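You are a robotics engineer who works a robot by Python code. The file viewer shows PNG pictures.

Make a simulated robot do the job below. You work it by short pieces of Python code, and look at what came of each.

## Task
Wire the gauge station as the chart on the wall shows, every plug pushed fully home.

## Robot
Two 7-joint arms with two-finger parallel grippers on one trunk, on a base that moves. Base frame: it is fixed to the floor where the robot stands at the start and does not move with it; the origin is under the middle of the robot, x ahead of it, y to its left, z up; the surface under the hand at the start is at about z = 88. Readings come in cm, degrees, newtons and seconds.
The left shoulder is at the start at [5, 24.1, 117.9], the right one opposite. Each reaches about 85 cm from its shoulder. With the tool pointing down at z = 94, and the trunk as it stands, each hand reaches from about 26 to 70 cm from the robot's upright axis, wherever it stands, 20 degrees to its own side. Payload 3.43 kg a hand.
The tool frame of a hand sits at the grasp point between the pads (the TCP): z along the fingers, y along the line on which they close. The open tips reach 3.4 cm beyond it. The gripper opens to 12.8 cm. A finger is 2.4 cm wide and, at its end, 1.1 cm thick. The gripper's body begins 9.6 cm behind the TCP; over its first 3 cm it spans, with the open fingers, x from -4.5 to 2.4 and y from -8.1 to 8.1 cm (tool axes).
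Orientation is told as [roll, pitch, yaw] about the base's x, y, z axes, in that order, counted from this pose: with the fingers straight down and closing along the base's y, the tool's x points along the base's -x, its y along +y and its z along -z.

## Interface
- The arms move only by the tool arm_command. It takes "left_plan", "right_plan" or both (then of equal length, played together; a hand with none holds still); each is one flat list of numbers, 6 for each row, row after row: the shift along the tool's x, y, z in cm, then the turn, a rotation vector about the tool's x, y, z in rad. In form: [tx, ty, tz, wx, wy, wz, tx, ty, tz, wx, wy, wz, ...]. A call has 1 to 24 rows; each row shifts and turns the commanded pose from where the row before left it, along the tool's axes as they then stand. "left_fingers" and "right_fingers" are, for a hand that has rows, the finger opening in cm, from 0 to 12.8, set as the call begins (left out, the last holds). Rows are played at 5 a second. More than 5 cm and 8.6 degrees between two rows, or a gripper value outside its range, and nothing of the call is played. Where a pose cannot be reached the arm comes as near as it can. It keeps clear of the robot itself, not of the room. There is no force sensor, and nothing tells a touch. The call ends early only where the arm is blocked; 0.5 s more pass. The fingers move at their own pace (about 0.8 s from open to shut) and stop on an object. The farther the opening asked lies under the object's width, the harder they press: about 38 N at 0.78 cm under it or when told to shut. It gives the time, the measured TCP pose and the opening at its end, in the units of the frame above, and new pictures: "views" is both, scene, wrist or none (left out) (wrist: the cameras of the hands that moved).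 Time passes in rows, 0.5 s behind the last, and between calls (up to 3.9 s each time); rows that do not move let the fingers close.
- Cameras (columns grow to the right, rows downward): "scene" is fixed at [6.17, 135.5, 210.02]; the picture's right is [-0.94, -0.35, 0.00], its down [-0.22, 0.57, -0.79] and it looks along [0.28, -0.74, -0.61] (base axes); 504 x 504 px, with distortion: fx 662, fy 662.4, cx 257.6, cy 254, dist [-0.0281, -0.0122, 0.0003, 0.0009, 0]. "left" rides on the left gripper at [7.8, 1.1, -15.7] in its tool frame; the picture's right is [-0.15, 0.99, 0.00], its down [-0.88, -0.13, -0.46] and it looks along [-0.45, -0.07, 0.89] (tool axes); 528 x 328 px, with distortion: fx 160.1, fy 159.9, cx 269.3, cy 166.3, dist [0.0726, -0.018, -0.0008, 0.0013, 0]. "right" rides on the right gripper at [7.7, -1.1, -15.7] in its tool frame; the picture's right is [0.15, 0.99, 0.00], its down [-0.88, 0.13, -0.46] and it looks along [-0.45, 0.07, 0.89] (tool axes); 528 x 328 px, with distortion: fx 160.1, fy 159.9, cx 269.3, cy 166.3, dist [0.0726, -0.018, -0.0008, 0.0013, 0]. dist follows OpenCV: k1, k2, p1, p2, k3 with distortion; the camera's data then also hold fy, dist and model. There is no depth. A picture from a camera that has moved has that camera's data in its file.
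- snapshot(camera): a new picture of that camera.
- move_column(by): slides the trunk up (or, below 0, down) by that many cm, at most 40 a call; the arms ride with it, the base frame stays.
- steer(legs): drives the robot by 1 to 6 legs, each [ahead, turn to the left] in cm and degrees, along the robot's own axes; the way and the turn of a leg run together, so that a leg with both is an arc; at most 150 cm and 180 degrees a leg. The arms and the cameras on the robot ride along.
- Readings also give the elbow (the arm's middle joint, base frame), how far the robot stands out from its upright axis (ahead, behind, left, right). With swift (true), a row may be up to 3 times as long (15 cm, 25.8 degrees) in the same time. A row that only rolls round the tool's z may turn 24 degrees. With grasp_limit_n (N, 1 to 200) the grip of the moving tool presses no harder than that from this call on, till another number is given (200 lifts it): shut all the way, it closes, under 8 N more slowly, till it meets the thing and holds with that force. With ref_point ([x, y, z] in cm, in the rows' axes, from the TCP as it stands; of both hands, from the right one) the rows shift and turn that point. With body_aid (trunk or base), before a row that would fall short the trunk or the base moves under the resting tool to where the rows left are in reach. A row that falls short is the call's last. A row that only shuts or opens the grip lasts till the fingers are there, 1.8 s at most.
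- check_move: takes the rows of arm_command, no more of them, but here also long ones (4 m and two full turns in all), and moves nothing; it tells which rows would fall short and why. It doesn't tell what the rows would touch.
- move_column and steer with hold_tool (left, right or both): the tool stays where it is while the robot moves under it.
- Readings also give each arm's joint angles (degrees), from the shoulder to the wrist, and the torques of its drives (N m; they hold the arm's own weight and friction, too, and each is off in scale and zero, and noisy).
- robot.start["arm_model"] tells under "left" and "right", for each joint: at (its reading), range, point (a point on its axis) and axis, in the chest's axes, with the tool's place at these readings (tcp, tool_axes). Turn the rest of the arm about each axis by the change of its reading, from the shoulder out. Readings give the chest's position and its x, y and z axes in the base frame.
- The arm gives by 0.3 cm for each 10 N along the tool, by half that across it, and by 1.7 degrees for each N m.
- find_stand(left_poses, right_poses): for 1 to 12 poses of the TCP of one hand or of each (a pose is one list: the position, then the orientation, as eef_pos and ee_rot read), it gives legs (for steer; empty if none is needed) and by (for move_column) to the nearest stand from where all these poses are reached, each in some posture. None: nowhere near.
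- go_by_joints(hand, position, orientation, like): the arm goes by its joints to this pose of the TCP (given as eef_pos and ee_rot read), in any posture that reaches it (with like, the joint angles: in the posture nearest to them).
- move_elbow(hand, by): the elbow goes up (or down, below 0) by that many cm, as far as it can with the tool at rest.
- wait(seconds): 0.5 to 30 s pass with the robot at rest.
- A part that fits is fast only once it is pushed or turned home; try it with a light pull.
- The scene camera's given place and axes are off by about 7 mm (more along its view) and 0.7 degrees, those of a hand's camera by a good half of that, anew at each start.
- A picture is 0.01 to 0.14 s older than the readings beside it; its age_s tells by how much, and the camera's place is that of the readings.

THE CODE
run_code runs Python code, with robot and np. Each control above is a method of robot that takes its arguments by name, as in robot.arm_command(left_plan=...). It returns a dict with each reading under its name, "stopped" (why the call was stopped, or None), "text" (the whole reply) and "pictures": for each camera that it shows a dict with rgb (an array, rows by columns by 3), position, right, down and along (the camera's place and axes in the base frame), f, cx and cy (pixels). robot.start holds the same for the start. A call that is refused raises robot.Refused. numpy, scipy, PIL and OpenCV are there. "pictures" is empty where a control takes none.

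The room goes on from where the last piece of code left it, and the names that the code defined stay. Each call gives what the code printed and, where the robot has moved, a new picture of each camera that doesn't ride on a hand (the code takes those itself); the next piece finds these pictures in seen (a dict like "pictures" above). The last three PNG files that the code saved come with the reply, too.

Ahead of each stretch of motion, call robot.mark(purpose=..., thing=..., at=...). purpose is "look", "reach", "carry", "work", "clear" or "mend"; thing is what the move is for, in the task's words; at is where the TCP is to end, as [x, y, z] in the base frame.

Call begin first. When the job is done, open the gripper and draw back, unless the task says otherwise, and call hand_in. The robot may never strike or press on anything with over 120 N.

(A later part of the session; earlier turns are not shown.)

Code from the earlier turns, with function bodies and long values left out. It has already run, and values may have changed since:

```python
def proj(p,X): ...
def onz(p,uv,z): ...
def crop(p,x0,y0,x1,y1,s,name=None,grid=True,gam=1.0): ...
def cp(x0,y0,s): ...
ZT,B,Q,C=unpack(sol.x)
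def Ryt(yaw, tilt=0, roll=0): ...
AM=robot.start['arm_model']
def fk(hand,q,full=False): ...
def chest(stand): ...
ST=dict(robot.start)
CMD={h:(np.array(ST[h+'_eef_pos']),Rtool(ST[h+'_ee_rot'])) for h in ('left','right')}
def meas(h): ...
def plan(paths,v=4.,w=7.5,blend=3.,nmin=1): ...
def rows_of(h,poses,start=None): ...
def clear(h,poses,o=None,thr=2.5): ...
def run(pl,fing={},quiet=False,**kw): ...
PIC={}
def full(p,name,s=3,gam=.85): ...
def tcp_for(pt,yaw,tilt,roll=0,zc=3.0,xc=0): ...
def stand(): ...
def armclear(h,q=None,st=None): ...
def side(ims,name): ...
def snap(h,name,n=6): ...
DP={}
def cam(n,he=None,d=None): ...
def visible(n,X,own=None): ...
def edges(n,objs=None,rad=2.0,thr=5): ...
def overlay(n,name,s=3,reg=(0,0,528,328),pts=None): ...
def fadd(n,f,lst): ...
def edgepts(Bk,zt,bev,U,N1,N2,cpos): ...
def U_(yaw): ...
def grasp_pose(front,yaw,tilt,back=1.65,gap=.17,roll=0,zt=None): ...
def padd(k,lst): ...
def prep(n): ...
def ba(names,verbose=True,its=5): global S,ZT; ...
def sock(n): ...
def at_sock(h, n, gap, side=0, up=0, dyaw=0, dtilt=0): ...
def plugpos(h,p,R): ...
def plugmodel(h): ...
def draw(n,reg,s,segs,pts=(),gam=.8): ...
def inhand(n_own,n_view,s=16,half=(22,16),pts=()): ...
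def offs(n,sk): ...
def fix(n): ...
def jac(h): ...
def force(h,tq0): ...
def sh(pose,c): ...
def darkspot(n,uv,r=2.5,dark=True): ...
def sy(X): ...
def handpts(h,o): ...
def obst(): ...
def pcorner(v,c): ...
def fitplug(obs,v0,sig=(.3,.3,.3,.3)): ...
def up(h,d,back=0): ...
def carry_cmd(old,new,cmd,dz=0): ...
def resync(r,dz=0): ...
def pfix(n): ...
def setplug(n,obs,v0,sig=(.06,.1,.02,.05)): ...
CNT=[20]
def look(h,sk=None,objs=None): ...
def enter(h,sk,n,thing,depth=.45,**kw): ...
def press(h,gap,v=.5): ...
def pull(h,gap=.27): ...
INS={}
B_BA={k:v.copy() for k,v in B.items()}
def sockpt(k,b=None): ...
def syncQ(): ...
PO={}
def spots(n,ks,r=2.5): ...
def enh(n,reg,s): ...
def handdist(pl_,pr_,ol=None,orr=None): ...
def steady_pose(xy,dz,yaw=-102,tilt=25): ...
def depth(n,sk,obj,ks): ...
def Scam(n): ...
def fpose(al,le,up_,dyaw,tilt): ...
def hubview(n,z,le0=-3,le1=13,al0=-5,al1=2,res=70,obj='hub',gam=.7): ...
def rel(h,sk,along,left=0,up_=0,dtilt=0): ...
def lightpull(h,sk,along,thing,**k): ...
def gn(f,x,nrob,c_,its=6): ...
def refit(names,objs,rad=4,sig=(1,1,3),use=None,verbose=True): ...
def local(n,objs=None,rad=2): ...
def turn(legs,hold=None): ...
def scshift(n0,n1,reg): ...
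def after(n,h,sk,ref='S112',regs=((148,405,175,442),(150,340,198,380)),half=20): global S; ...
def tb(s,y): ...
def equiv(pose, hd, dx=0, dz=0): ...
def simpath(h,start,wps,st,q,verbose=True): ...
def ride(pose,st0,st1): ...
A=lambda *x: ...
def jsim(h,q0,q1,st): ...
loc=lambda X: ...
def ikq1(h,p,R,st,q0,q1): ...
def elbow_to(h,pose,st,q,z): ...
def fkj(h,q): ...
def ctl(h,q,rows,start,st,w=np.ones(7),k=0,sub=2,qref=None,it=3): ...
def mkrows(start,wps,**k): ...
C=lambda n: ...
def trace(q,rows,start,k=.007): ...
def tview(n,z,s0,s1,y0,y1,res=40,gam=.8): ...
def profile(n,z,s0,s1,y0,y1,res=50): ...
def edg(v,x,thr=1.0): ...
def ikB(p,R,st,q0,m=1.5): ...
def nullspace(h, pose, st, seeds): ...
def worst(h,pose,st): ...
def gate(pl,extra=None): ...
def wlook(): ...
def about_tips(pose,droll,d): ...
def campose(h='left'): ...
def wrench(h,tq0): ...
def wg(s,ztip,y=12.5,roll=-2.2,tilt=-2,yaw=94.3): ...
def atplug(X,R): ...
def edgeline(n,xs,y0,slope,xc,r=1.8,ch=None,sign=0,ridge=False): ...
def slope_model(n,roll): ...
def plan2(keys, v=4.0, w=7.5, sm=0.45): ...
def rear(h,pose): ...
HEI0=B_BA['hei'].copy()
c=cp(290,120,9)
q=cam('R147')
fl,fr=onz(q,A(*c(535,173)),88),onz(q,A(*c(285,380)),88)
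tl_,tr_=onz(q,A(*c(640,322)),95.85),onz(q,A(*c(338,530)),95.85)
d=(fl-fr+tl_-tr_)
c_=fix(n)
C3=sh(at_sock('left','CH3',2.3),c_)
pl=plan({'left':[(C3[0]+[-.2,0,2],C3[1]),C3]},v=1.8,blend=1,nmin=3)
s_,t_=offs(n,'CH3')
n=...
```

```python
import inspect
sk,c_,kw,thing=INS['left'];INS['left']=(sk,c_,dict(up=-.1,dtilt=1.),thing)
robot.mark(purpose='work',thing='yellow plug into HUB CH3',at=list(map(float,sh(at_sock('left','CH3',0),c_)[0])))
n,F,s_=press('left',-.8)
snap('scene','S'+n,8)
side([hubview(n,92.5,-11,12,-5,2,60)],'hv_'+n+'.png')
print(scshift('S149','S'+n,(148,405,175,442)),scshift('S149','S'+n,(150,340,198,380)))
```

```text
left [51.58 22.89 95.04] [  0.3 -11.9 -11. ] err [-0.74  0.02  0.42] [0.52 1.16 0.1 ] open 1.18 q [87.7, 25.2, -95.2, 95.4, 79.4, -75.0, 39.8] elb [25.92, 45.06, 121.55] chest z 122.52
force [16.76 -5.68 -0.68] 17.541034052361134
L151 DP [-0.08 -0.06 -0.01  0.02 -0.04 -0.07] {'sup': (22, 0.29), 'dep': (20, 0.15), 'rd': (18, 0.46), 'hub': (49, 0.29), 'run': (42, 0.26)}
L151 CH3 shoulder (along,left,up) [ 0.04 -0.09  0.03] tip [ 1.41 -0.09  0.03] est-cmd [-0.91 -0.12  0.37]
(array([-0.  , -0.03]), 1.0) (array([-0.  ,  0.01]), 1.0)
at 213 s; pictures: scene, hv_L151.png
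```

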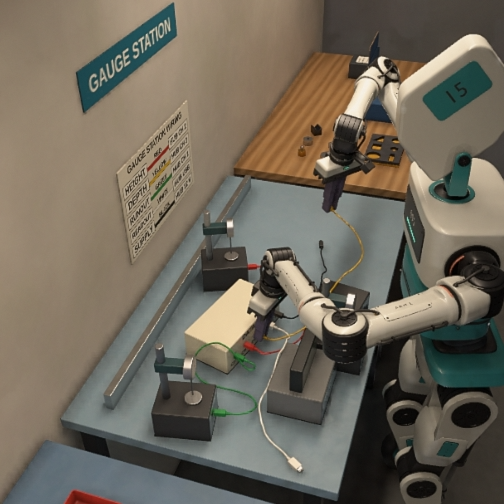

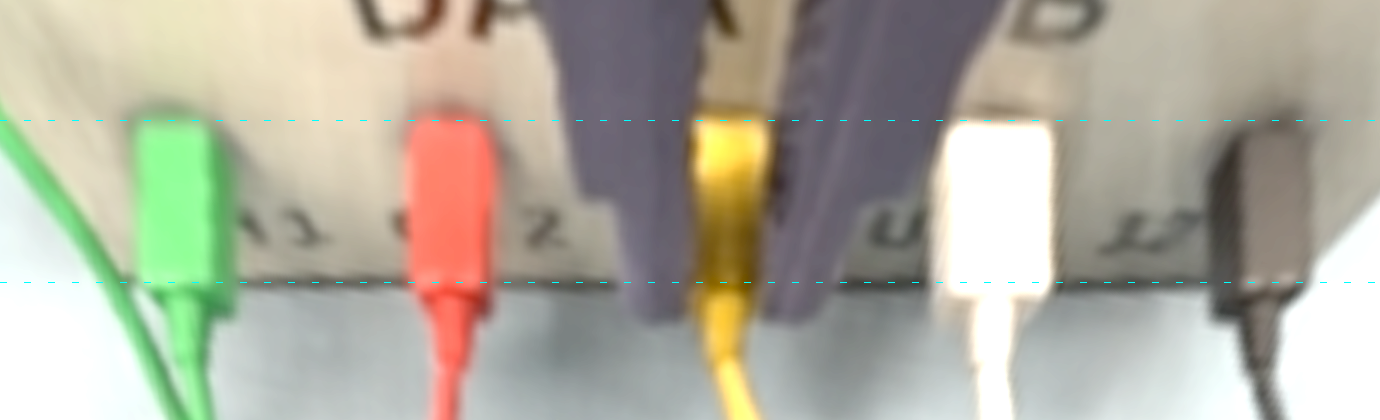

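```python
n=lightpull('left','CH3',-.97,'yellow plug in HUB CH3',up_=.1,dtilt=-1.)
local(n);offs(n,'CH3')
side([hubview(n,92.5,-11,12,-5,2,60)],'hv_'+n+'.png')
```

```text
left [51.56 22.9  95.03] [  0.1 -12.2 -11. ] err [ 0.14 -0.15  0.27] [ 0.08 -0.08  0.06] open 1.18 q [87.6, 25.9, -95.1, 96.4, 79.1, -74.8, 40.3] elb [25.53, 45.27, 121.03] chest z 122.57
force [-0.32 -3.23  0.23] 0.3089628929075928
L152 DP [-0.12 -0.02  0.07  0.11 -0.05  0.03] {'sup': (22, 0.19), 'dep': (24, 0.17), 'rd': (19, 0.37), 'hub': (49, 0.32), 'run': (41, 0.25)}
L152 CH3 shoulder (along,left,up) [ 0.04 -0.09  0.03] tip [ 1.41 -0.09  0.04] est-cmd [ 0.06 -0.12  0.28]
at 214 s; pictures: scene, hv_L152.png
```

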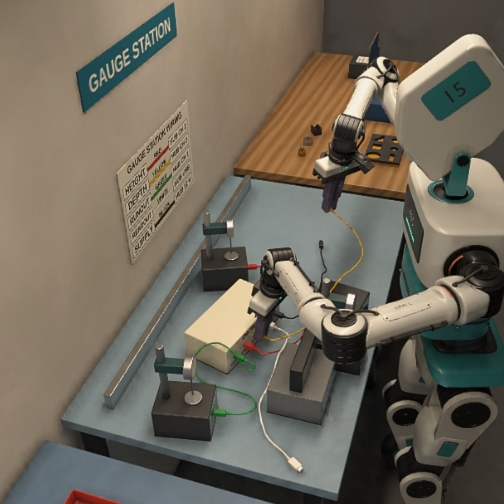

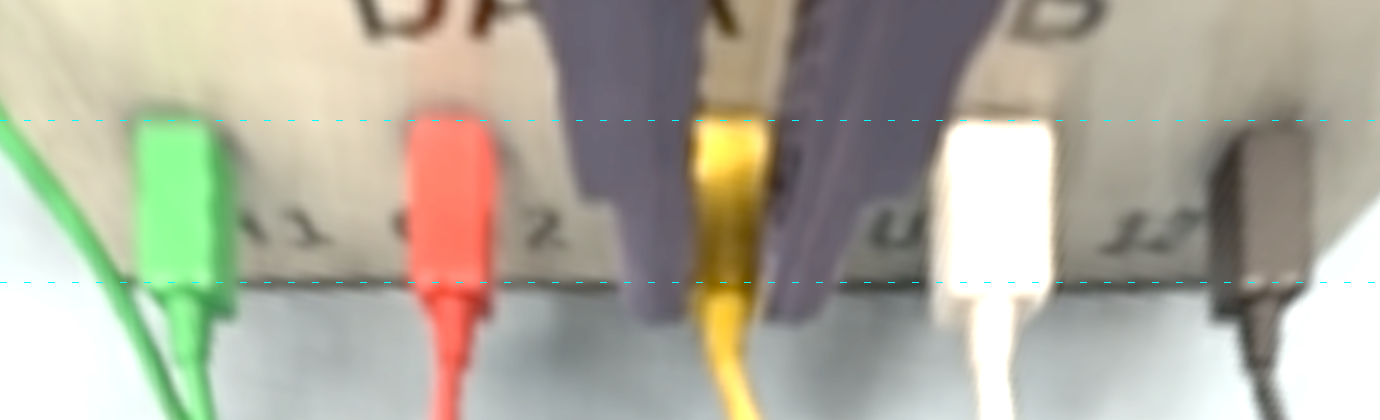

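```python
snap('scene','S152',16);snap('right','R153',10);CNT[0]=153
crop(PIC['S152'],170,180,410,400,5,'s152.png',gam=.7)
full(PIC['R153'],'r153.png',3,.75)
full(PIC['L152'],'l152.png',3,.75)
```

```text
at 214 s; pictures: s152.png, r153.png, l152.png
```

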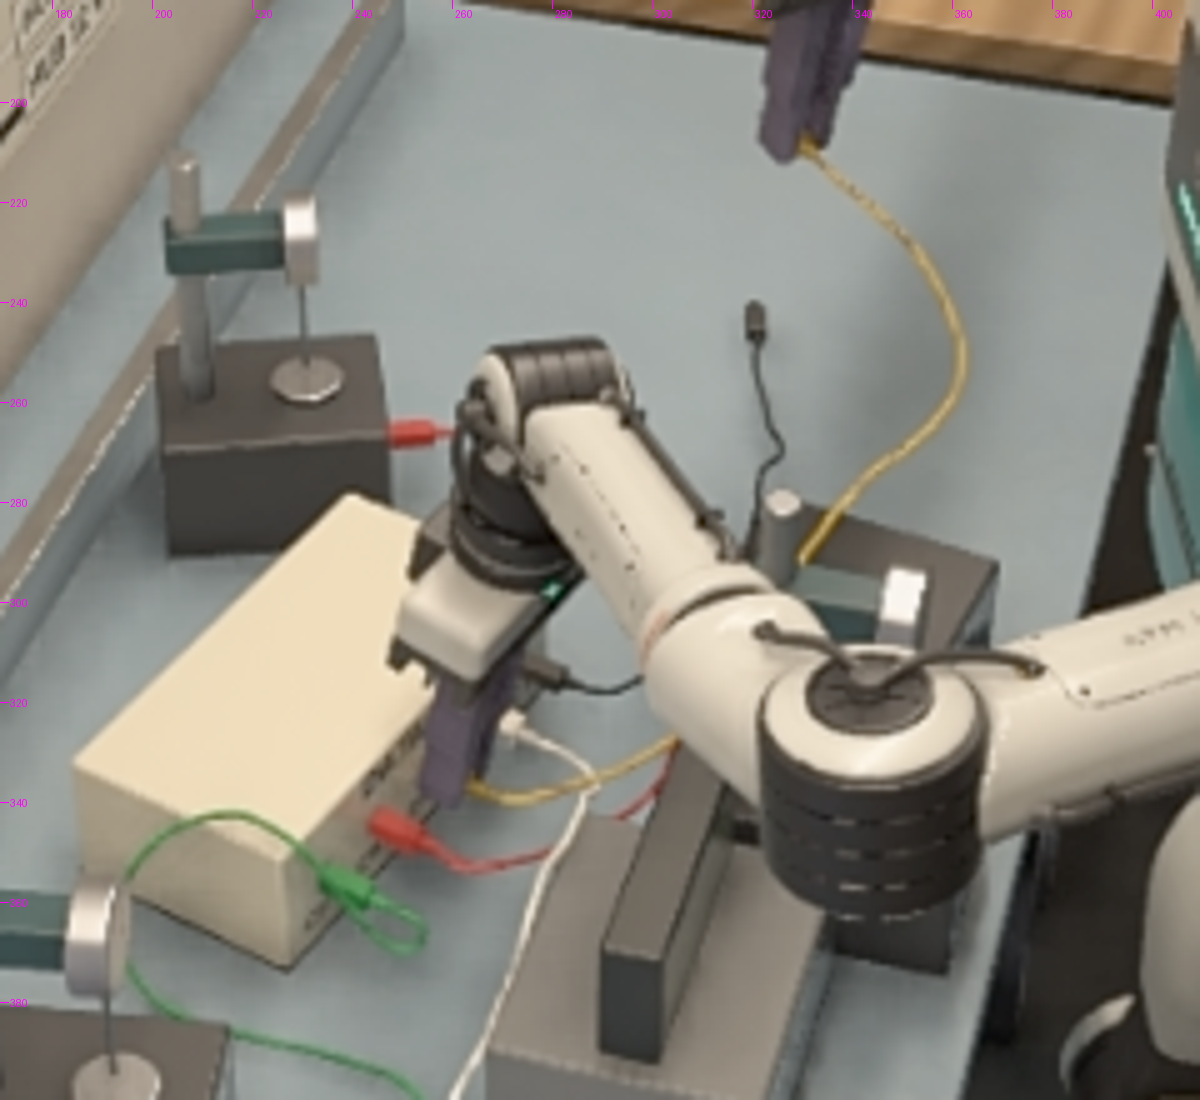

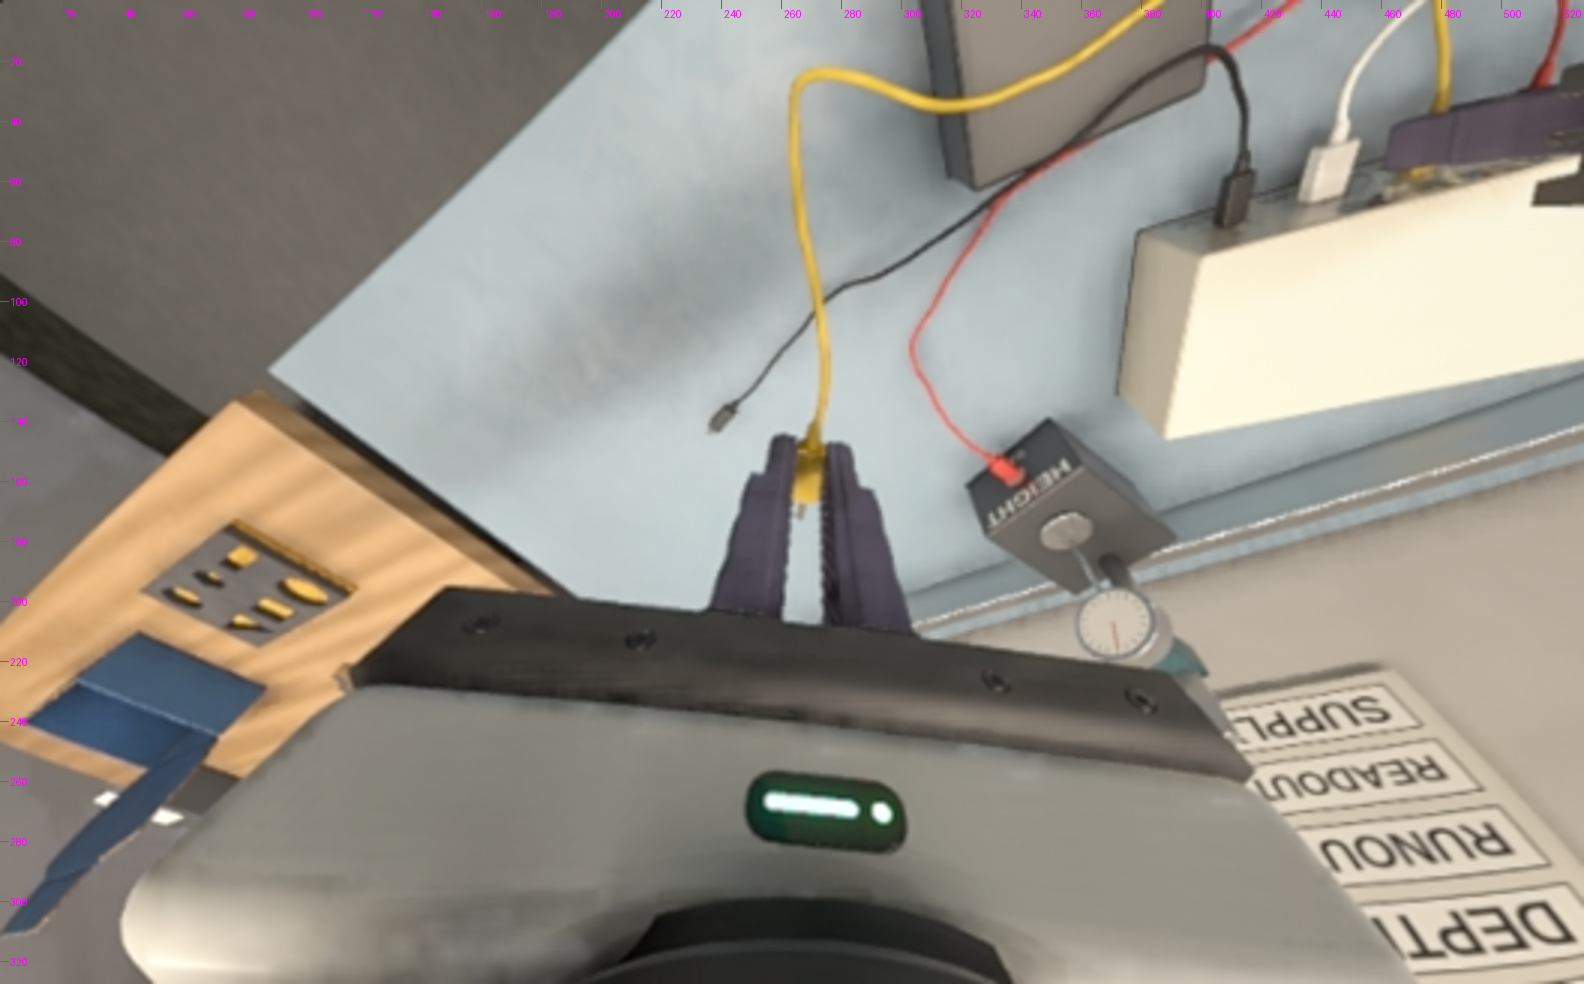

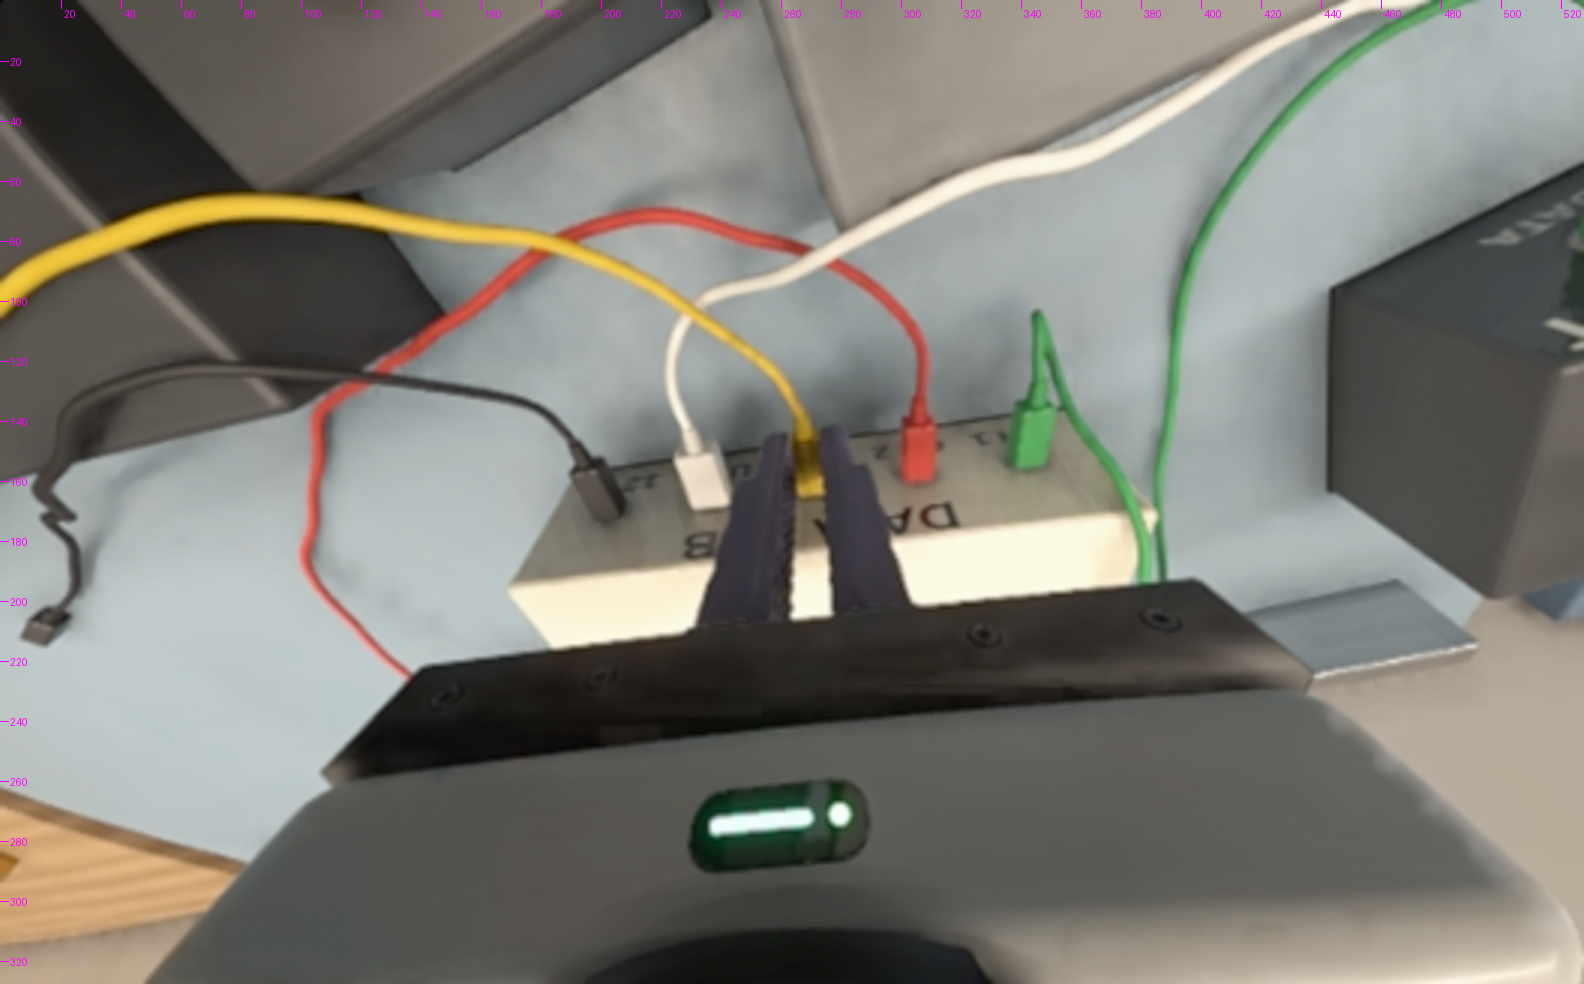

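```python
crop(PIC['S152'],270,440,320,485,22,'w152.png',gam=1.2)
crop(PIC['R153'],225,120,260,150,30,'b153.png',gam=.8)
print(AM['left']['range'],AM['right']['range'])
print(ST['text'])
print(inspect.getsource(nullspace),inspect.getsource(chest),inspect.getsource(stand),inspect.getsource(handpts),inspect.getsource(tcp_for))
```

```text
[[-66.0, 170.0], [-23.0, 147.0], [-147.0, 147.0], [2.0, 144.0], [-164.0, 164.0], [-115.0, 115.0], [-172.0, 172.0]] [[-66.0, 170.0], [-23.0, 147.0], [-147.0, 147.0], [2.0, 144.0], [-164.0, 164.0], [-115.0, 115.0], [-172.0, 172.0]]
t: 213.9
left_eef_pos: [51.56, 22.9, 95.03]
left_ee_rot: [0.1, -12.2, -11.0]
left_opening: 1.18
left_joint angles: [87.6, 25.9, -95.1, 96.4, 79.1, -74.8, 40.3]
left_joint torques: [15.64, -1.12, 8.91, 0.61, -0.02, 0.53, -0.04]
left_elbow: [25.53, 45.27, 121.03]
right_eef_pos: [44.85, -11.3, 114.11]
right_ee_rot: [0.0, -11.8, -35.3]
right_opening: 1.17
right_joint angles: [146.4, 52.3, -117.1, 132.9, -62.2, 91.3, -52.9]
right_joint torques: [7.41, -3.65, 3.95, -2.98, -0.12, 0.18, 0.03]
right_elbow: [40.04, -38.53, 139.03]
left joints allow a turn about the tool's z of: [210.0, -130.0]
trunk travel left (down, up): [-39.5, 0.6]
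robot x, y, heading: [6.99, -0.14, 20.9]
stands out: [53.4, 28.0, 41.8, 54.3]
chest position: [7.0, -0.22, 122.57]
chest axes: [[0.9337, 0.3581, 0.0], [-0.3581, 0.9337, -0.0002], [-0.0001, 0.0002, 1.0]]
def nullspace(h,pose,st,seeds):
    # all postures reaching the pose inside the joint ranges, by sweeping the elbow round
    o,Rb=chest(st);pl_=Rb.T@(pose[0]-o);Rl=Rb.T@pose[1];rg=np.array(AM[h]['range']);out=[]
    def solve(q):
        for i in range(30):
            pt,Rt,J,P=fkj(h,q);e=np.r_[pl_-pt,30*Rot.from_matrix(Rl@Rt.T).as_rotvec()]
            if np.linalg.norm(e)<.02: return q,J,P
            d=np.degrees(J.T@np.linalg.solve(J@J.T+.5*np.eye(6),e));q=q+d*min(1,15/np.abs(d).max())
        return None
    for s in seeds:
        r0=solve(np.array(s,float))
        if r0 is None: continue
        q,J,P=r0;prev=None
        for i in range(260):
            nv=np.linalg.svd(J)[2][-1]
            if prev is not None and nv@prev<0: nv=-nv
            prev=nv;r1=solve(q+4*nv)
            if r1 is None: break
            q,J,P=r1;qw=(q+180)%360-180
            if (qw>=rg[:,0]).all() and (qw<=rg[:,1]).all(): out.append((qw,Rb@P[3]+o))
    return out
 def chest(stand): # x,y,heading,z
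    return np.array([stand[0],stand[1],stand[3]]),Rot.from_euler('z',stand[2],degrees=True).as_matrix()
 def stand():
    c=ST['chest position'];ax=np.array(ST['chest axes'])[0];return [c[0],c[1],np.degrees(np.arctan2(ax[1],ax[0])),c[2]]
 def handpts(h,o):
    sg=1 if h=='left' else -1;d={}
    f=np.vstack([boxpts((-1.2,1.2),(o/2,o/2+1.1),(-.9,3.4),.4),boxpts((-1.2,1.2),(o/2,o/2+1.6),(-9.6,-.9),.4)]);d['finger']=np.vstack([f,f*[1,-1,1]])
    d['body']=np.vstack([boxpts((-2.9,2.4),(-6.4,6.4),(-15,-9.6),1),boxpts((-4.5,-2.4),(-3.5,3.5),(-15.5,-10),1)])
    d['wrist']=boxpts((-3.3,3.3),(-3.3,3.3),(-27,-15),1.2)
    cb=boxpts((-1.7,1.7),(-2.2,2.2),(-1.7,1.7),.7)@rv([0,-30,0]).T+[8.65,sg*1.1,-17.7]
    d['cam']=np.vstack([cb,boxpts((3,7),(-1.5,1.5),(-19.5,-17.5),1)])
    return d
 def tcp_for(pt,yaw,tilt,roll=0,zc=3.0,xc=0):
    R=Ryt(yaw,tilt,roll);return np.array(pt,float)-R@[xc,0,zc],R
at 214 s; pictures: w152.png, b153.png
```

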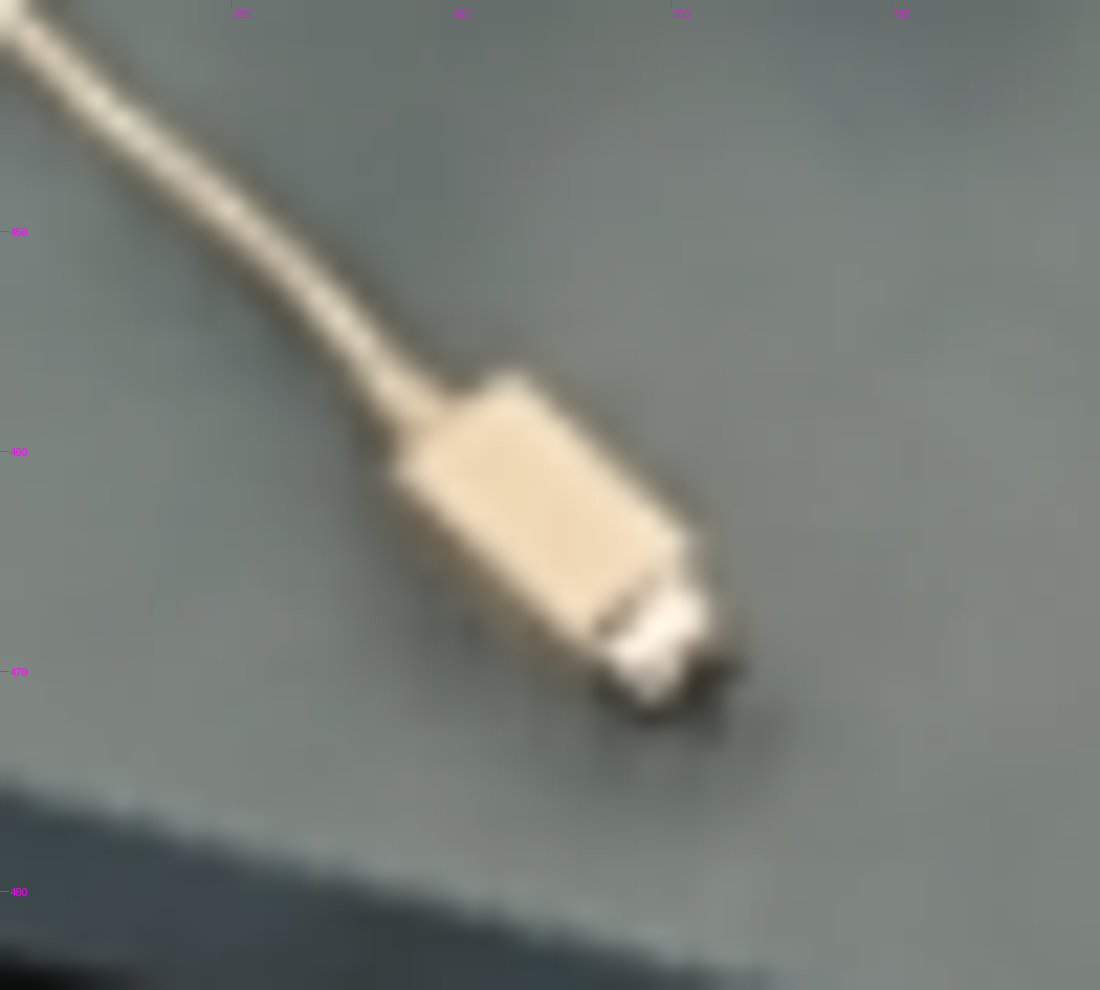

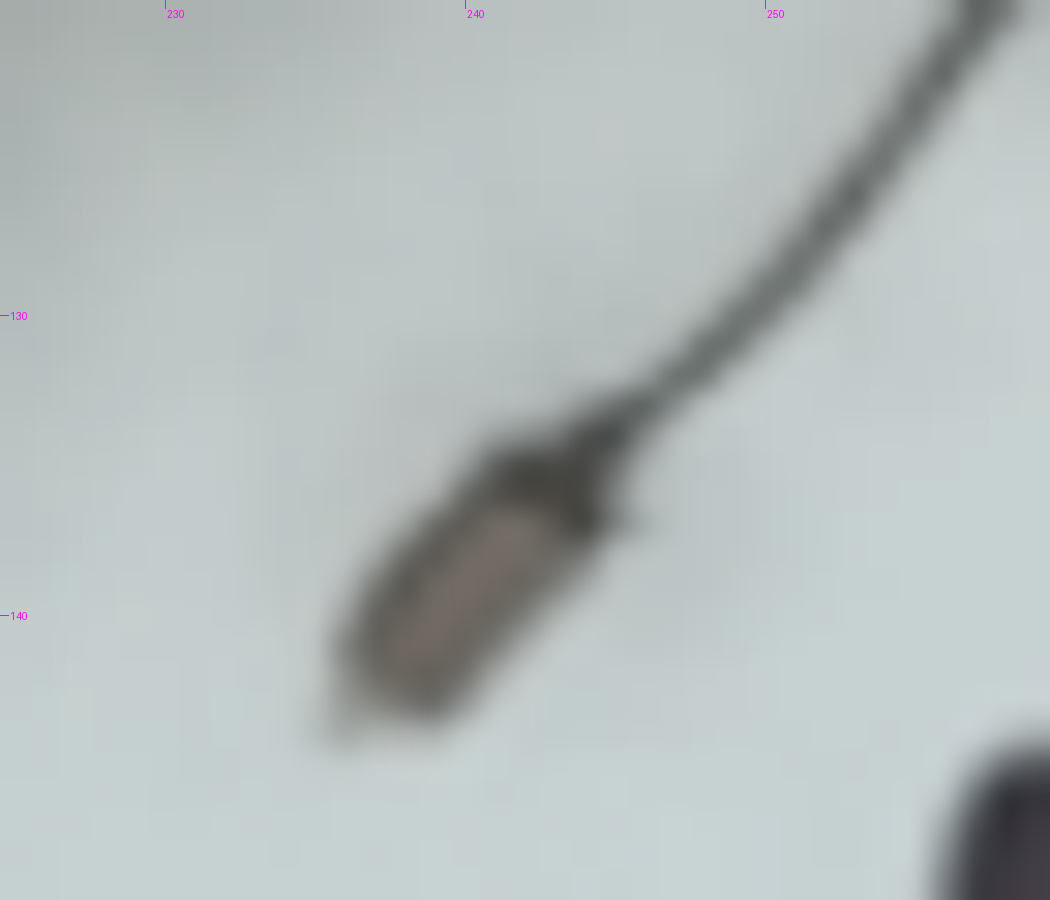

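```python
S=Scam('S152');c=cp(270,440,22)
Wc=[onz(S,c(*u),89.1) for u in [(395,462),(515,372),(700,545),(585,645)]];print(np.array(Wc))
wf=(Wc[2]+Wc[3])/2;wb=(Wc[0]+Wc[1])/2;wy=np.degrees(np.arctan2(*(wf-wb)[1::-1]));print('white front',wf,wy,np.linalg.norm(wf-wb))
local('R153');q=cam('R153');c=cp(225,120,30)
bf=onz(q,c(395,700),89.1);bb=onz(q,c(535,515),89.1);by=np.degrees(np.arctan2(*(bf-bb)[1::-1]));print('black',bf,bb,by)
WH=(wf,wy);BK=(bf,by)
print(fk('left',ST['left_joint angles'],True)[2],fk('right',ST['right_joint angles'],True)[2])
def basegrip(b,tilt,d=2.6,z=93.6): return np.array([b[0],b[1],z])+d*U_(b[2]),Ryt(b[2],tilt)
PL={'wpick':('left',grasp_pose(wf,wy,0)),'wpick8':('left',grasp_pose(wf,wy,8)),'rd':('left',at_sock('left','rds',0)),'rd4':('left',at_sock('left','rds',4)),
 'dep':('right',at_sock('right','deps',0)),'dep4':('right',at_sock('right','deps',4)),'sup':('right',at_sock('right','sups',0)),'sup4':('right',at_sock('right','sups',4)),'bpick':('right',grasp_pose(bf,by,10)),
 'g0':('right',basegrip(B['hei'],45)),'g1':('right',basegrip(HEI0,45))}
def reach(h,pose,st):
    L=nullspace(h,pose,st,[[90,55,-80,70,80,-95,115],[-40,125,20,70,115,-90,110],[90,55,-80,70,-80,95,-65]])
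    if not L: return None
    rg=np.array(AM[h]['range']);m=[np.minimum(q-rg[:,0],rg[:,1]-q).min() for q,e in L];i=int(np.argmax(m))
    return len(L),int(m[i]),np.round(L[i][0]).astype(int).tolist(),int(L[i][1][2])
for st in ([-6,-5.2,21,122.5],[-7,0,21,122.5],[-7,-2.7,21,122.5]):
    print(st)
    for k,(h,p) in PL.items(): print('  ',k,reach(h,p,st))
```

```text
[[33.76 53.93 89.1 ]
 [33.01 52.53 89.1 ]
 [30.68 53.78 89.1 ]
 [31.36 55.24 89.1 ]]
white front [31.02 54.51 89.1 ] 151.67542243537554 2.689148914785882
R153 DP [-0.02  0.04  0.    0.    0.03  0.16] {'sup': (30, 0.24), 'hub': (86, 0.2), 'hei': (70, 0.39)}
black [ 50.99 -25.52  89.1 ] [ 49.92 -23.24  89.1 ] -64.94464243562123
[array([ 5.  , 17.67,  0.  ]), array([ 5.  , 24.11,  0.  ]), array([13.36, 28.17, -0.35]), array([33.73, 35.86, -1.38]), array([38.76, 27.51, -2.46]), array([45.45,  8.36, -4.55]), array([46.45,  7.75, -9.92])] [array([  5.  , -17.68,   0.  ]), array([  5.  , -24.12,   0.  ]), array([  8.15, -31.48,   4.73]), array([ 17.03, -47.55,  16.46]), array([ 21.78, -38.97,  16.69]), array([ 28.57, -19.84,  14.61]), array([ 29.19, -20.78,   9.23])]
[-6, -5.2, 21, 122.5]
   wpick (387, 39, [91, 46, -107, 58, -81, 76, -38], 122)
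   wpick8 (383, 33, [92, 38, -112, 51, -81, 81, -38], 122)
   rd (162, 29, [69, 56, -72, 114, -109, 85, -141], 116)
   rd4 (169, 21, [50, 58, -52, 123, -113, 93, -142], 111)
   dep (102, 13, [80, -10, -90, 91, -110, 97, -64], 117)
   dep4 (88, 10, [79, -13, -90, 94, -111, 100, -58], 116)
   sup (153, 30, [96, 10, -104, 114, -99, 84, -49], 125)
   sup4 (138, 27, [95, 5, -102, 116, -99, 86, -41], 124)
   bpick (178, 35, [95, 60, -110, 100, 81, -80, 128], 123)
   g0 (152, 59, [73, 37, -85, 75, 46, -46, 48], 115)
   g1 (147, 39, [37, 36, -43, 105, 19, -76, 47], 102)
[-7, 0, 21, 122.5]
   wpick (371, 39, [91, 45, -106, 67, -84, 76, -28], 122)
   wpick8 (352, 33, [92, 37, -111, 60, -82, 81, -28], 122)
   rd (147, 28, [72, 49, -78, 116, -110, 86, -132], 116)
   rd4 (149, 19, [57, 51, -61, 125, -115, 95, -132], 111)
   dep (126, 22, [86, 0, -95, 103, -105, 92, -59], 120)
   dep4 (112, 18, [85, -4, -94, 106, -105, 95, -52], 119)
   sup (171, 20, [87, 21, -96, 123, -106, 93, -51], 120)
   sup4 (160, 17, [85, 16, -95, 126, -106, 97, -43], 119)
   bpick (242, 35, [95, 67, -110, 99, 80, -79, 120], 122)
   g0 (175, 66, [70, 43, -80, 77, 49, -45, 41], 114)
   g1 (162, 37, [23, 28, -18, 107, 16, -78, 27], 97)
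[-7, -2.7, 21, 122.5]
   wpick (390, 39, [90, 45, -106, 61, -82, 76, -34], 122)
   wpick8 (384, 34, [92, 37, -113, 54, -80, 81, -34], 122)
   rd (151, 29, [72, 52, -76, 114, -109, 85, -137], 116)
   rd4 (158, 21, [54, 54, -57, 123, -114, 94, -137], 112)
   dep (117, 18, [83, -5, -92, 96, -108, 95, -62], 118)
   dep4 (102, 14, [79, -8, -90, 100, 70, -100, 123], 116)
   sup (167, 26, [92, 16, -100, 118, -102, 88, -50], 122)
   sup4 (151, 23, [90, 11, -98, 121, -103, 92, -43], 122)
   bpick (210, 35, [95, 63, -110, 99, 81, -79, 123], 123)
   g0 (166, 62, [72, 40, -84, 75, 48, -45, 44], 115)
   g1 (150, 39, [31, 34, -32, 105, 18, -76, 39], 100)
at 214 s; pictures: none, as the robot has not moved
```

```python
def arc(st,d,a):
    hm=np.radians(st[2]+a/2);c_=d*(np.sinc(a/360))
    return [st[0]+c_*np.cos(hm),st[1]+c_*np.sin(hm),st[2]+a,st[3]]
def eq(pose,st): return ride(pose,st,stand())
def up_by(pose,dz): return pose[0]+[0,0,dz],pose[1]
def cm(paths):
    n=max(len(v) for v in paths.values());a={h+'_plan':rows_of(h,list(v)+[v[-1]]*(n-len(v))) for h,v in paths.items()}
    return robot.check_move(**a)['text'][:500]
for leg in ((-14,0),(-14,8),(-17,8),(-12,8)):
    st=arc(stand(),*leg);print(leg,np.round(st,1))
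    wp=grasp_pose(*WH,0);Lw=[up_by(CMD['left'],20),eq((np.array([36,40,116.]),Ryt(70,0)),st),eq(up_by(wp,14),st)]
    r0=CMD['right'];d4=at_sock('right','deps',4);d0=at_sock('right','deps',-1);s4=at_sock('right','sups',4);s0=at_sock('right','sups',-1);bp=grasp_pose(*BK,10)
    print(' dep',cm({'left':Lw,'right':[r0,r0,r0]+[eq(p,st) for p in [(np.array([21,2,110.]),Ryt(-8,12)),up_by(d4,8),d4,d0,up_by(at_sock('right','deps',3),10),up_by(bp,14),bp,up_by(bp,14),up_by(s4,10),s4,s0,up_by(s0,12),up_by(basegrip(HEI0,45),8),basegrip(B['hei'],45),basegrip(HEI0,45)]]}))
    r4=at_sock('left','rds',4);r0_=at_sock('left','rds',-1)
    print(' white',cm({'left':Lw+[eq(p,st) for p in [wp,up_by(wp,20),(np.array([30,40,120.]),Ryt(70,5)),up_by(r4,14),r4,r0_]]}))
```

```text
(-14, 0) [ -6.1  -5.2  21.  122.6]
 dep every row is in reach
 white every row is in reach
(-14, 8) [ -5.7  -6.1  29.  122.6]
 dep every row is in reach
 white every row is in reach
(-17, 8) [ -8.4  -7.4  29.  122.6]
 dep every row is in reach
 white left hand would fall short: row 5, 6 (row 5: the arm is stretched; short by 5.2 cm and 0.0 degrees; another posture of the arm reaches the last pose; with body_aid the robot looks for a place from which the rows are in reach)
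(-12, 8) [ -3.9  -5.3  29.  122.6]
 dep right hand would fall short: row 4, 5 (row 4: the arm would meet the robot's body; short by 4.2 cm and 4.0 degrees; another posture of the arm reaches the last pose; with body_aid the robot looks for a place from which the rows are in reach)
 white every row is in reach
at 214 s; pictures: scene
```

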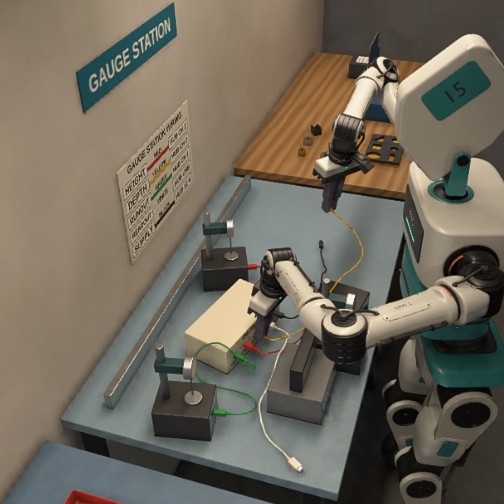

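```python
st=arc(stand(),-15.5,0);print(st)
wp=grasp_pose(*WH,0);Lend=eq(up_by(wp,10),st);print(Lend[0])
p0,R0=CMD['left']
pl=plan({'left':[(p0+R0@[0,0,-9],R0),(np.array([48.5,26,112.]),Ryt(5,8)),(np.array([45,44,114.]),Ryt(85,2)),(Lend[0]+[0,-1,5],Ryt(145,0)),Lend]},v=4.2,w=8,blend=3)
pl['left']=[CMD['left']]*3+pl['left']
print(len(pl['left']));print(cm({'left':pl['left'][::2]+[Lend]}));print(clear('left',pl['left'],2.6))
o=ctl('left',ST['left_joint angles'],pl['left'],CMD['left'],stand(),k=.007)
for q,e in o[::4]+[o[-1]]: print(np.round(q),np.round(e),armclear('left',q,stand()))
d4=at_sock('right','deps',4);d0=at_sock('right','deps',-1)
print(cm({'left':pl['left'][4::4]+[Lend],'right':[CMD['right']]*8+[eq(p,st) for p in [(np.array([21,2,110.]),Ryt(-8,12)),up_by(d4,10),d4,d0]]}))
```

```text
[np.float64(-7.472123513039268), np.float64(-5.770463135931628), np.float64(20.983212383551404), 122.57]
[ 46.94  59.28 101.52]
28
every row is in reach
{('finger', 'hub'): (0.55, 0)}
[ 87.  26. -95.  96.  79. -75.  40.] [ 26.  45. 121.] {}
[ 91.  28. -91.  99.  83. -80.  40.] [ 25.  46. 123.] {}
[102.  30. -82.  95.  96. -98.  57.] [ 23.  47. 129.] {}
[ 102.   37.  -81.   92.   95. -103.   78.] [ 21.  49. 128.] {}
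[ 101.   42.  -80.   86.   94. -108.   98.] [ 18.  51. 128.] {}
[  98.   45.  -79.   76.   90. -108.  115.] [ 17.  52. 126.] {}
[  93.   44.  -77.   60.   84. -104.  131.] [ 18.  51. 124.] {}
[ 86.  43. -76.  53.  81. -98. 140.] [ 18.  51. 121.] {}
every row is in reach
at 214 s; pictures: scene
```

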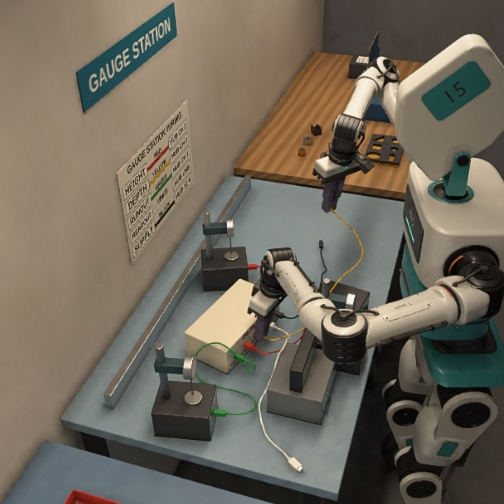

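```python
pl=plan({'left':[(p0+R0@[0,0,-9],R0),(np.array([48.5,26,112.]),Ryt(8,8)),(np.array([45,44,114.]),Ryt(85,2)),(Lend[0]+[0,-1,5],Ryt(143,0)),Lend]},v=4.6,w=8.4,blend=3)
print(len(pl['left']))
if len(pl['left'])<=24 and gate(pl):
    robot.mark(purpose='clear',thing='yellow plug in HUB CH3',at=list(map(float,p0)))
    run({'left':[CMD['left']]*2},{'left':2.6})
    robot.mark(purpose='reach',thing='loose white plug',at=list(map(float,Lend[0])))
    run(pl)
    n,=look('left');full(PIC[n],'f_'+n+'.png',2)
```

```text
23
23 rows: every row is in reach
left {('finger', 'hub'): (0.94, 0)}
left [51.38 22.98 94.89] [  0.  -12.  -10.7] err [-0.04 -0.07  0.13] [0.03 0.14 0.34] open 2.58 q [87.5, 25.8, -95.0, 96.1, 79.5, -74.8, 40.0] elb [25.84, 45.14, 121.02] chest z 122.58
left [ 46.77  59.06 101.67] [ -0.1  -0.4 151.8] err [-0.17 -0.22  0.15] [0.28 0.3  0.12] open 2.58 q [96.7, 44.4, -97.2, 54.6, 95.1, -90.9, 140.8] elb [17.65, 51.19, 124.55] chest z 122.12
L154 DP [ 0.08 -0.16  0.04 -0.12  0.   -0.3 ] {'rd': (61, 0.35), 'run': (24, 0.13), 'disp': (5, 0.5)}
at 220 s; pictures: scene, f_L154.png
```

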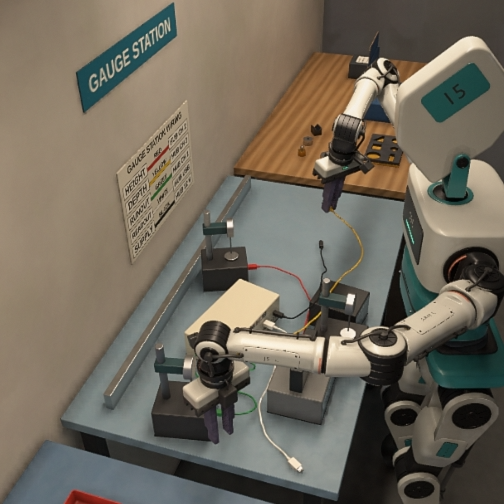

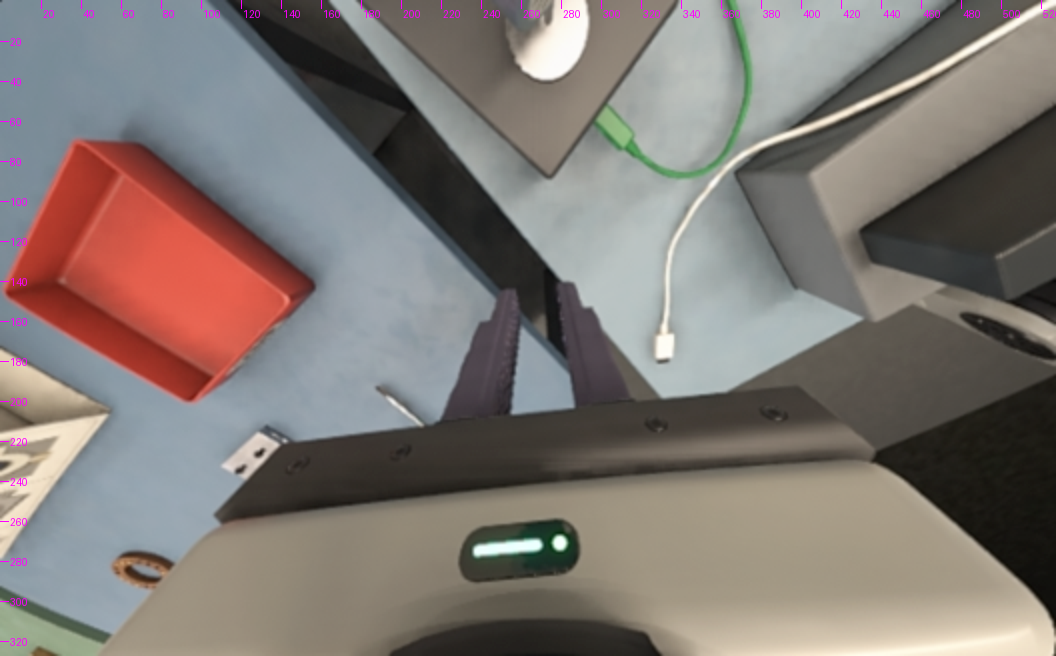

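```python
robot.mark(purpose='carry',thing='yellow plug to DEPTH (back off for room)',at=list(map(float,CMD['right'][0])))
r=turn([[-15.5,0]],'right');CMD['right']=meas('right')
snap('scene','S155',12);CNT[0]=155
n,=look('left');full(PIC[n],'f_'+n+'.png',2);n2,=look('right');full(PIC[n2],'f_'+n2+'.png',2)
```

```text
stand [ -7.22  -5.74  21.01 122.43] None
left [ 32.46  53.75 101.59] [  0.   -0.3 151.8] err [-0.1  -0.16  0.07] [0.14 0.26 0.12] open 2.58 q [96.4, 44.5, -97.2, 54.7, 95.2, -90.5, 140.7] elb [3.39, 46.06, 124.79] chest z 122.43
right [ 45.12 -11.19 113.95] [  0.  -11.8 -35.3] err [ 0.12 -0.19 -0.05] [ 0.12  0.16 -0.3 ] open 1.17 q [132.3, 39.2, -119.0, 100.7, -70.1, 89.0, -71.3] elb [30.83, -36.49, 138.37] chest z 122.43
L156 DP [ 0.17 -0.18  0.02 -0.01  0.05 -0.19] {'dep': (4, 0.46), 'rd': (50, 0.28), 'run': (5, 0.21), 'disp': (6, 0.85)}
R157 DP [ 0.07  0.05  0.04  0.06 -0.02  0.14] {'sup': (31, 0.41), 'hub': (87, 0.28), 'hei': (73, 0.35)}
at 224 s; pictures: scene, f_L156.png, f_R157.png
```

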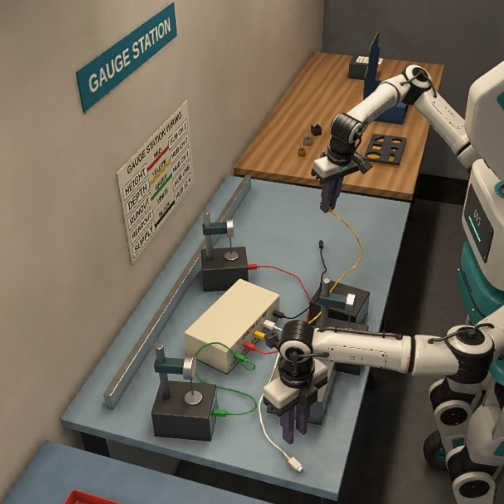

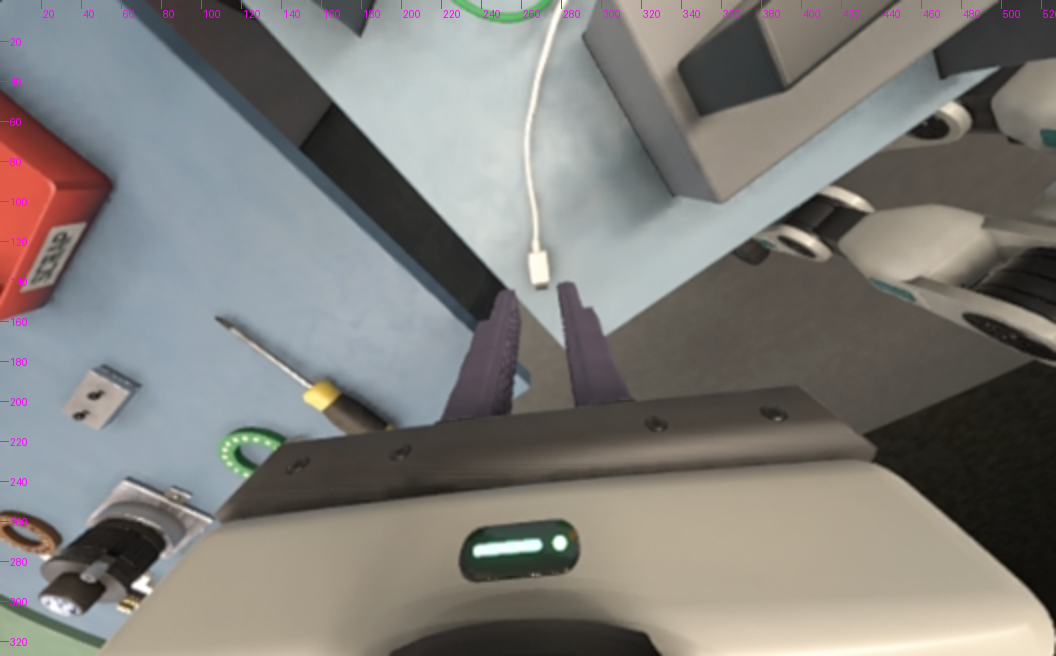

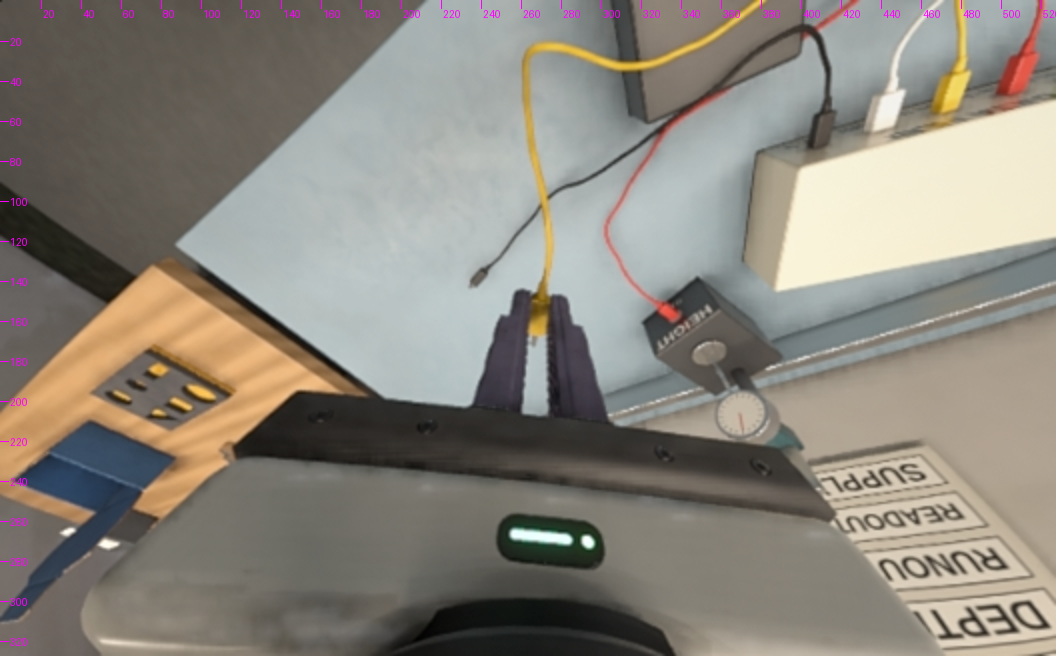

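```python
d4=at_sock('right','deps',4.2,up=6.5);print(d4[0])
pl=plan({'right':[(np.array([23.,0.,114.]),Ryt(-12,12)),(np.array([19.5,14,112.]),Ryt(4,12)),d4]},v=3.4,w=7,blend=5)
ok=gate(pl,{'right':[at_sock('right','deps',2.2),at_sock('right','deps',-1)]})
o=ctl('right',ST['right_joint angles'],pl['right'],CMD['right'],stand(),k=.007)
for q,e in o[::4]+[o[-1]]: print(np.round(q),np.round(e),armclear('right',q,stand()))
print([round(float(np.linalg.norm(rear('right',p)-[51,23,92])),1) for p in pl['right']]);print(handdist(CMD['left'],d4))
```

```text
[ 19.53  18.2  101.57]
17 rows: every row is in reach
right {}
[ 132.   39. -118.  102.  -70.   89.  -70.] [ 31. -36. 139.] {}
[ 134.   32. -109.  116.  -65.   87.  -60.] [ 30. -33. 141.] {}
[133.  15. -98. 118. -61.  83. -53.] [ 29. -24. 143.] {}
[126.  -5. -97. 100. -66.  81. -62.] [ 28. -13. 140.] {}
[ 117.  -16. -106.   92.  -74.   73.  -60.] [ 27.  -7. 135.] {}
[ 117.  -16. -106.   92.  -74.   73.  -60.] [ 27.  -7. 135.] {}
[39.1, 38.6, 38.3, 38.1, 38.3, 38.7, 39.4, 39.9, 39.8, 39.0, 38.1, 37.3, 36.2, 35.0, 33.7, 33.0, 32.6]
25.4
at 224 s; pictures: scene
```

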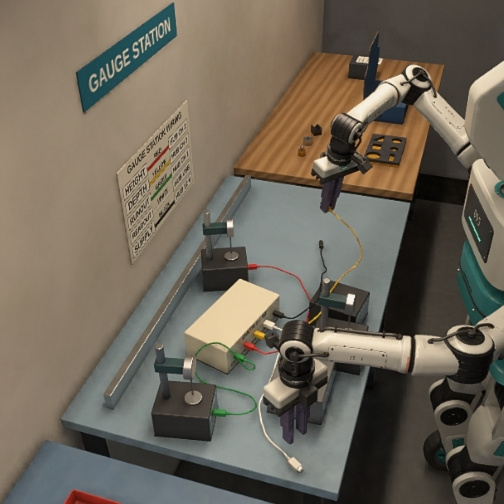

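```python
robot.mark(purpose='carry',thing='yellow plug to DEPTH',at=list(map(float,d4[0])))
run(pl);n,=look('right');full(PIC[n],'f_'+n+'.png',3);snap('scene','S'+n,8);crop(PIC['S'+n],250,230,450,420,5,'s_'+n+'.png',gam=.7)
```

```text
right [ 19.55  18.12 101.59] [  0.2 -11.9   3.7] err [ 0.02 -0.08  0.02] [ 0.19  0.06 -0.19] open 1.17 q [115.8, -15.3, -105.1, 92.2, -75.3, 74.3, -59.9] elb [27.39, -7.45, 134.65] chest z 122.4
R158 DP [-0.01 -0.06  0.03 -0.01 -0.01  0.19] {'sup': (46, 0.11), 'dep': (8, 0.11), 'rd': (22, 0.5)}
at 228 s; pictures: scene, f_R158.png, s_R158.png
```

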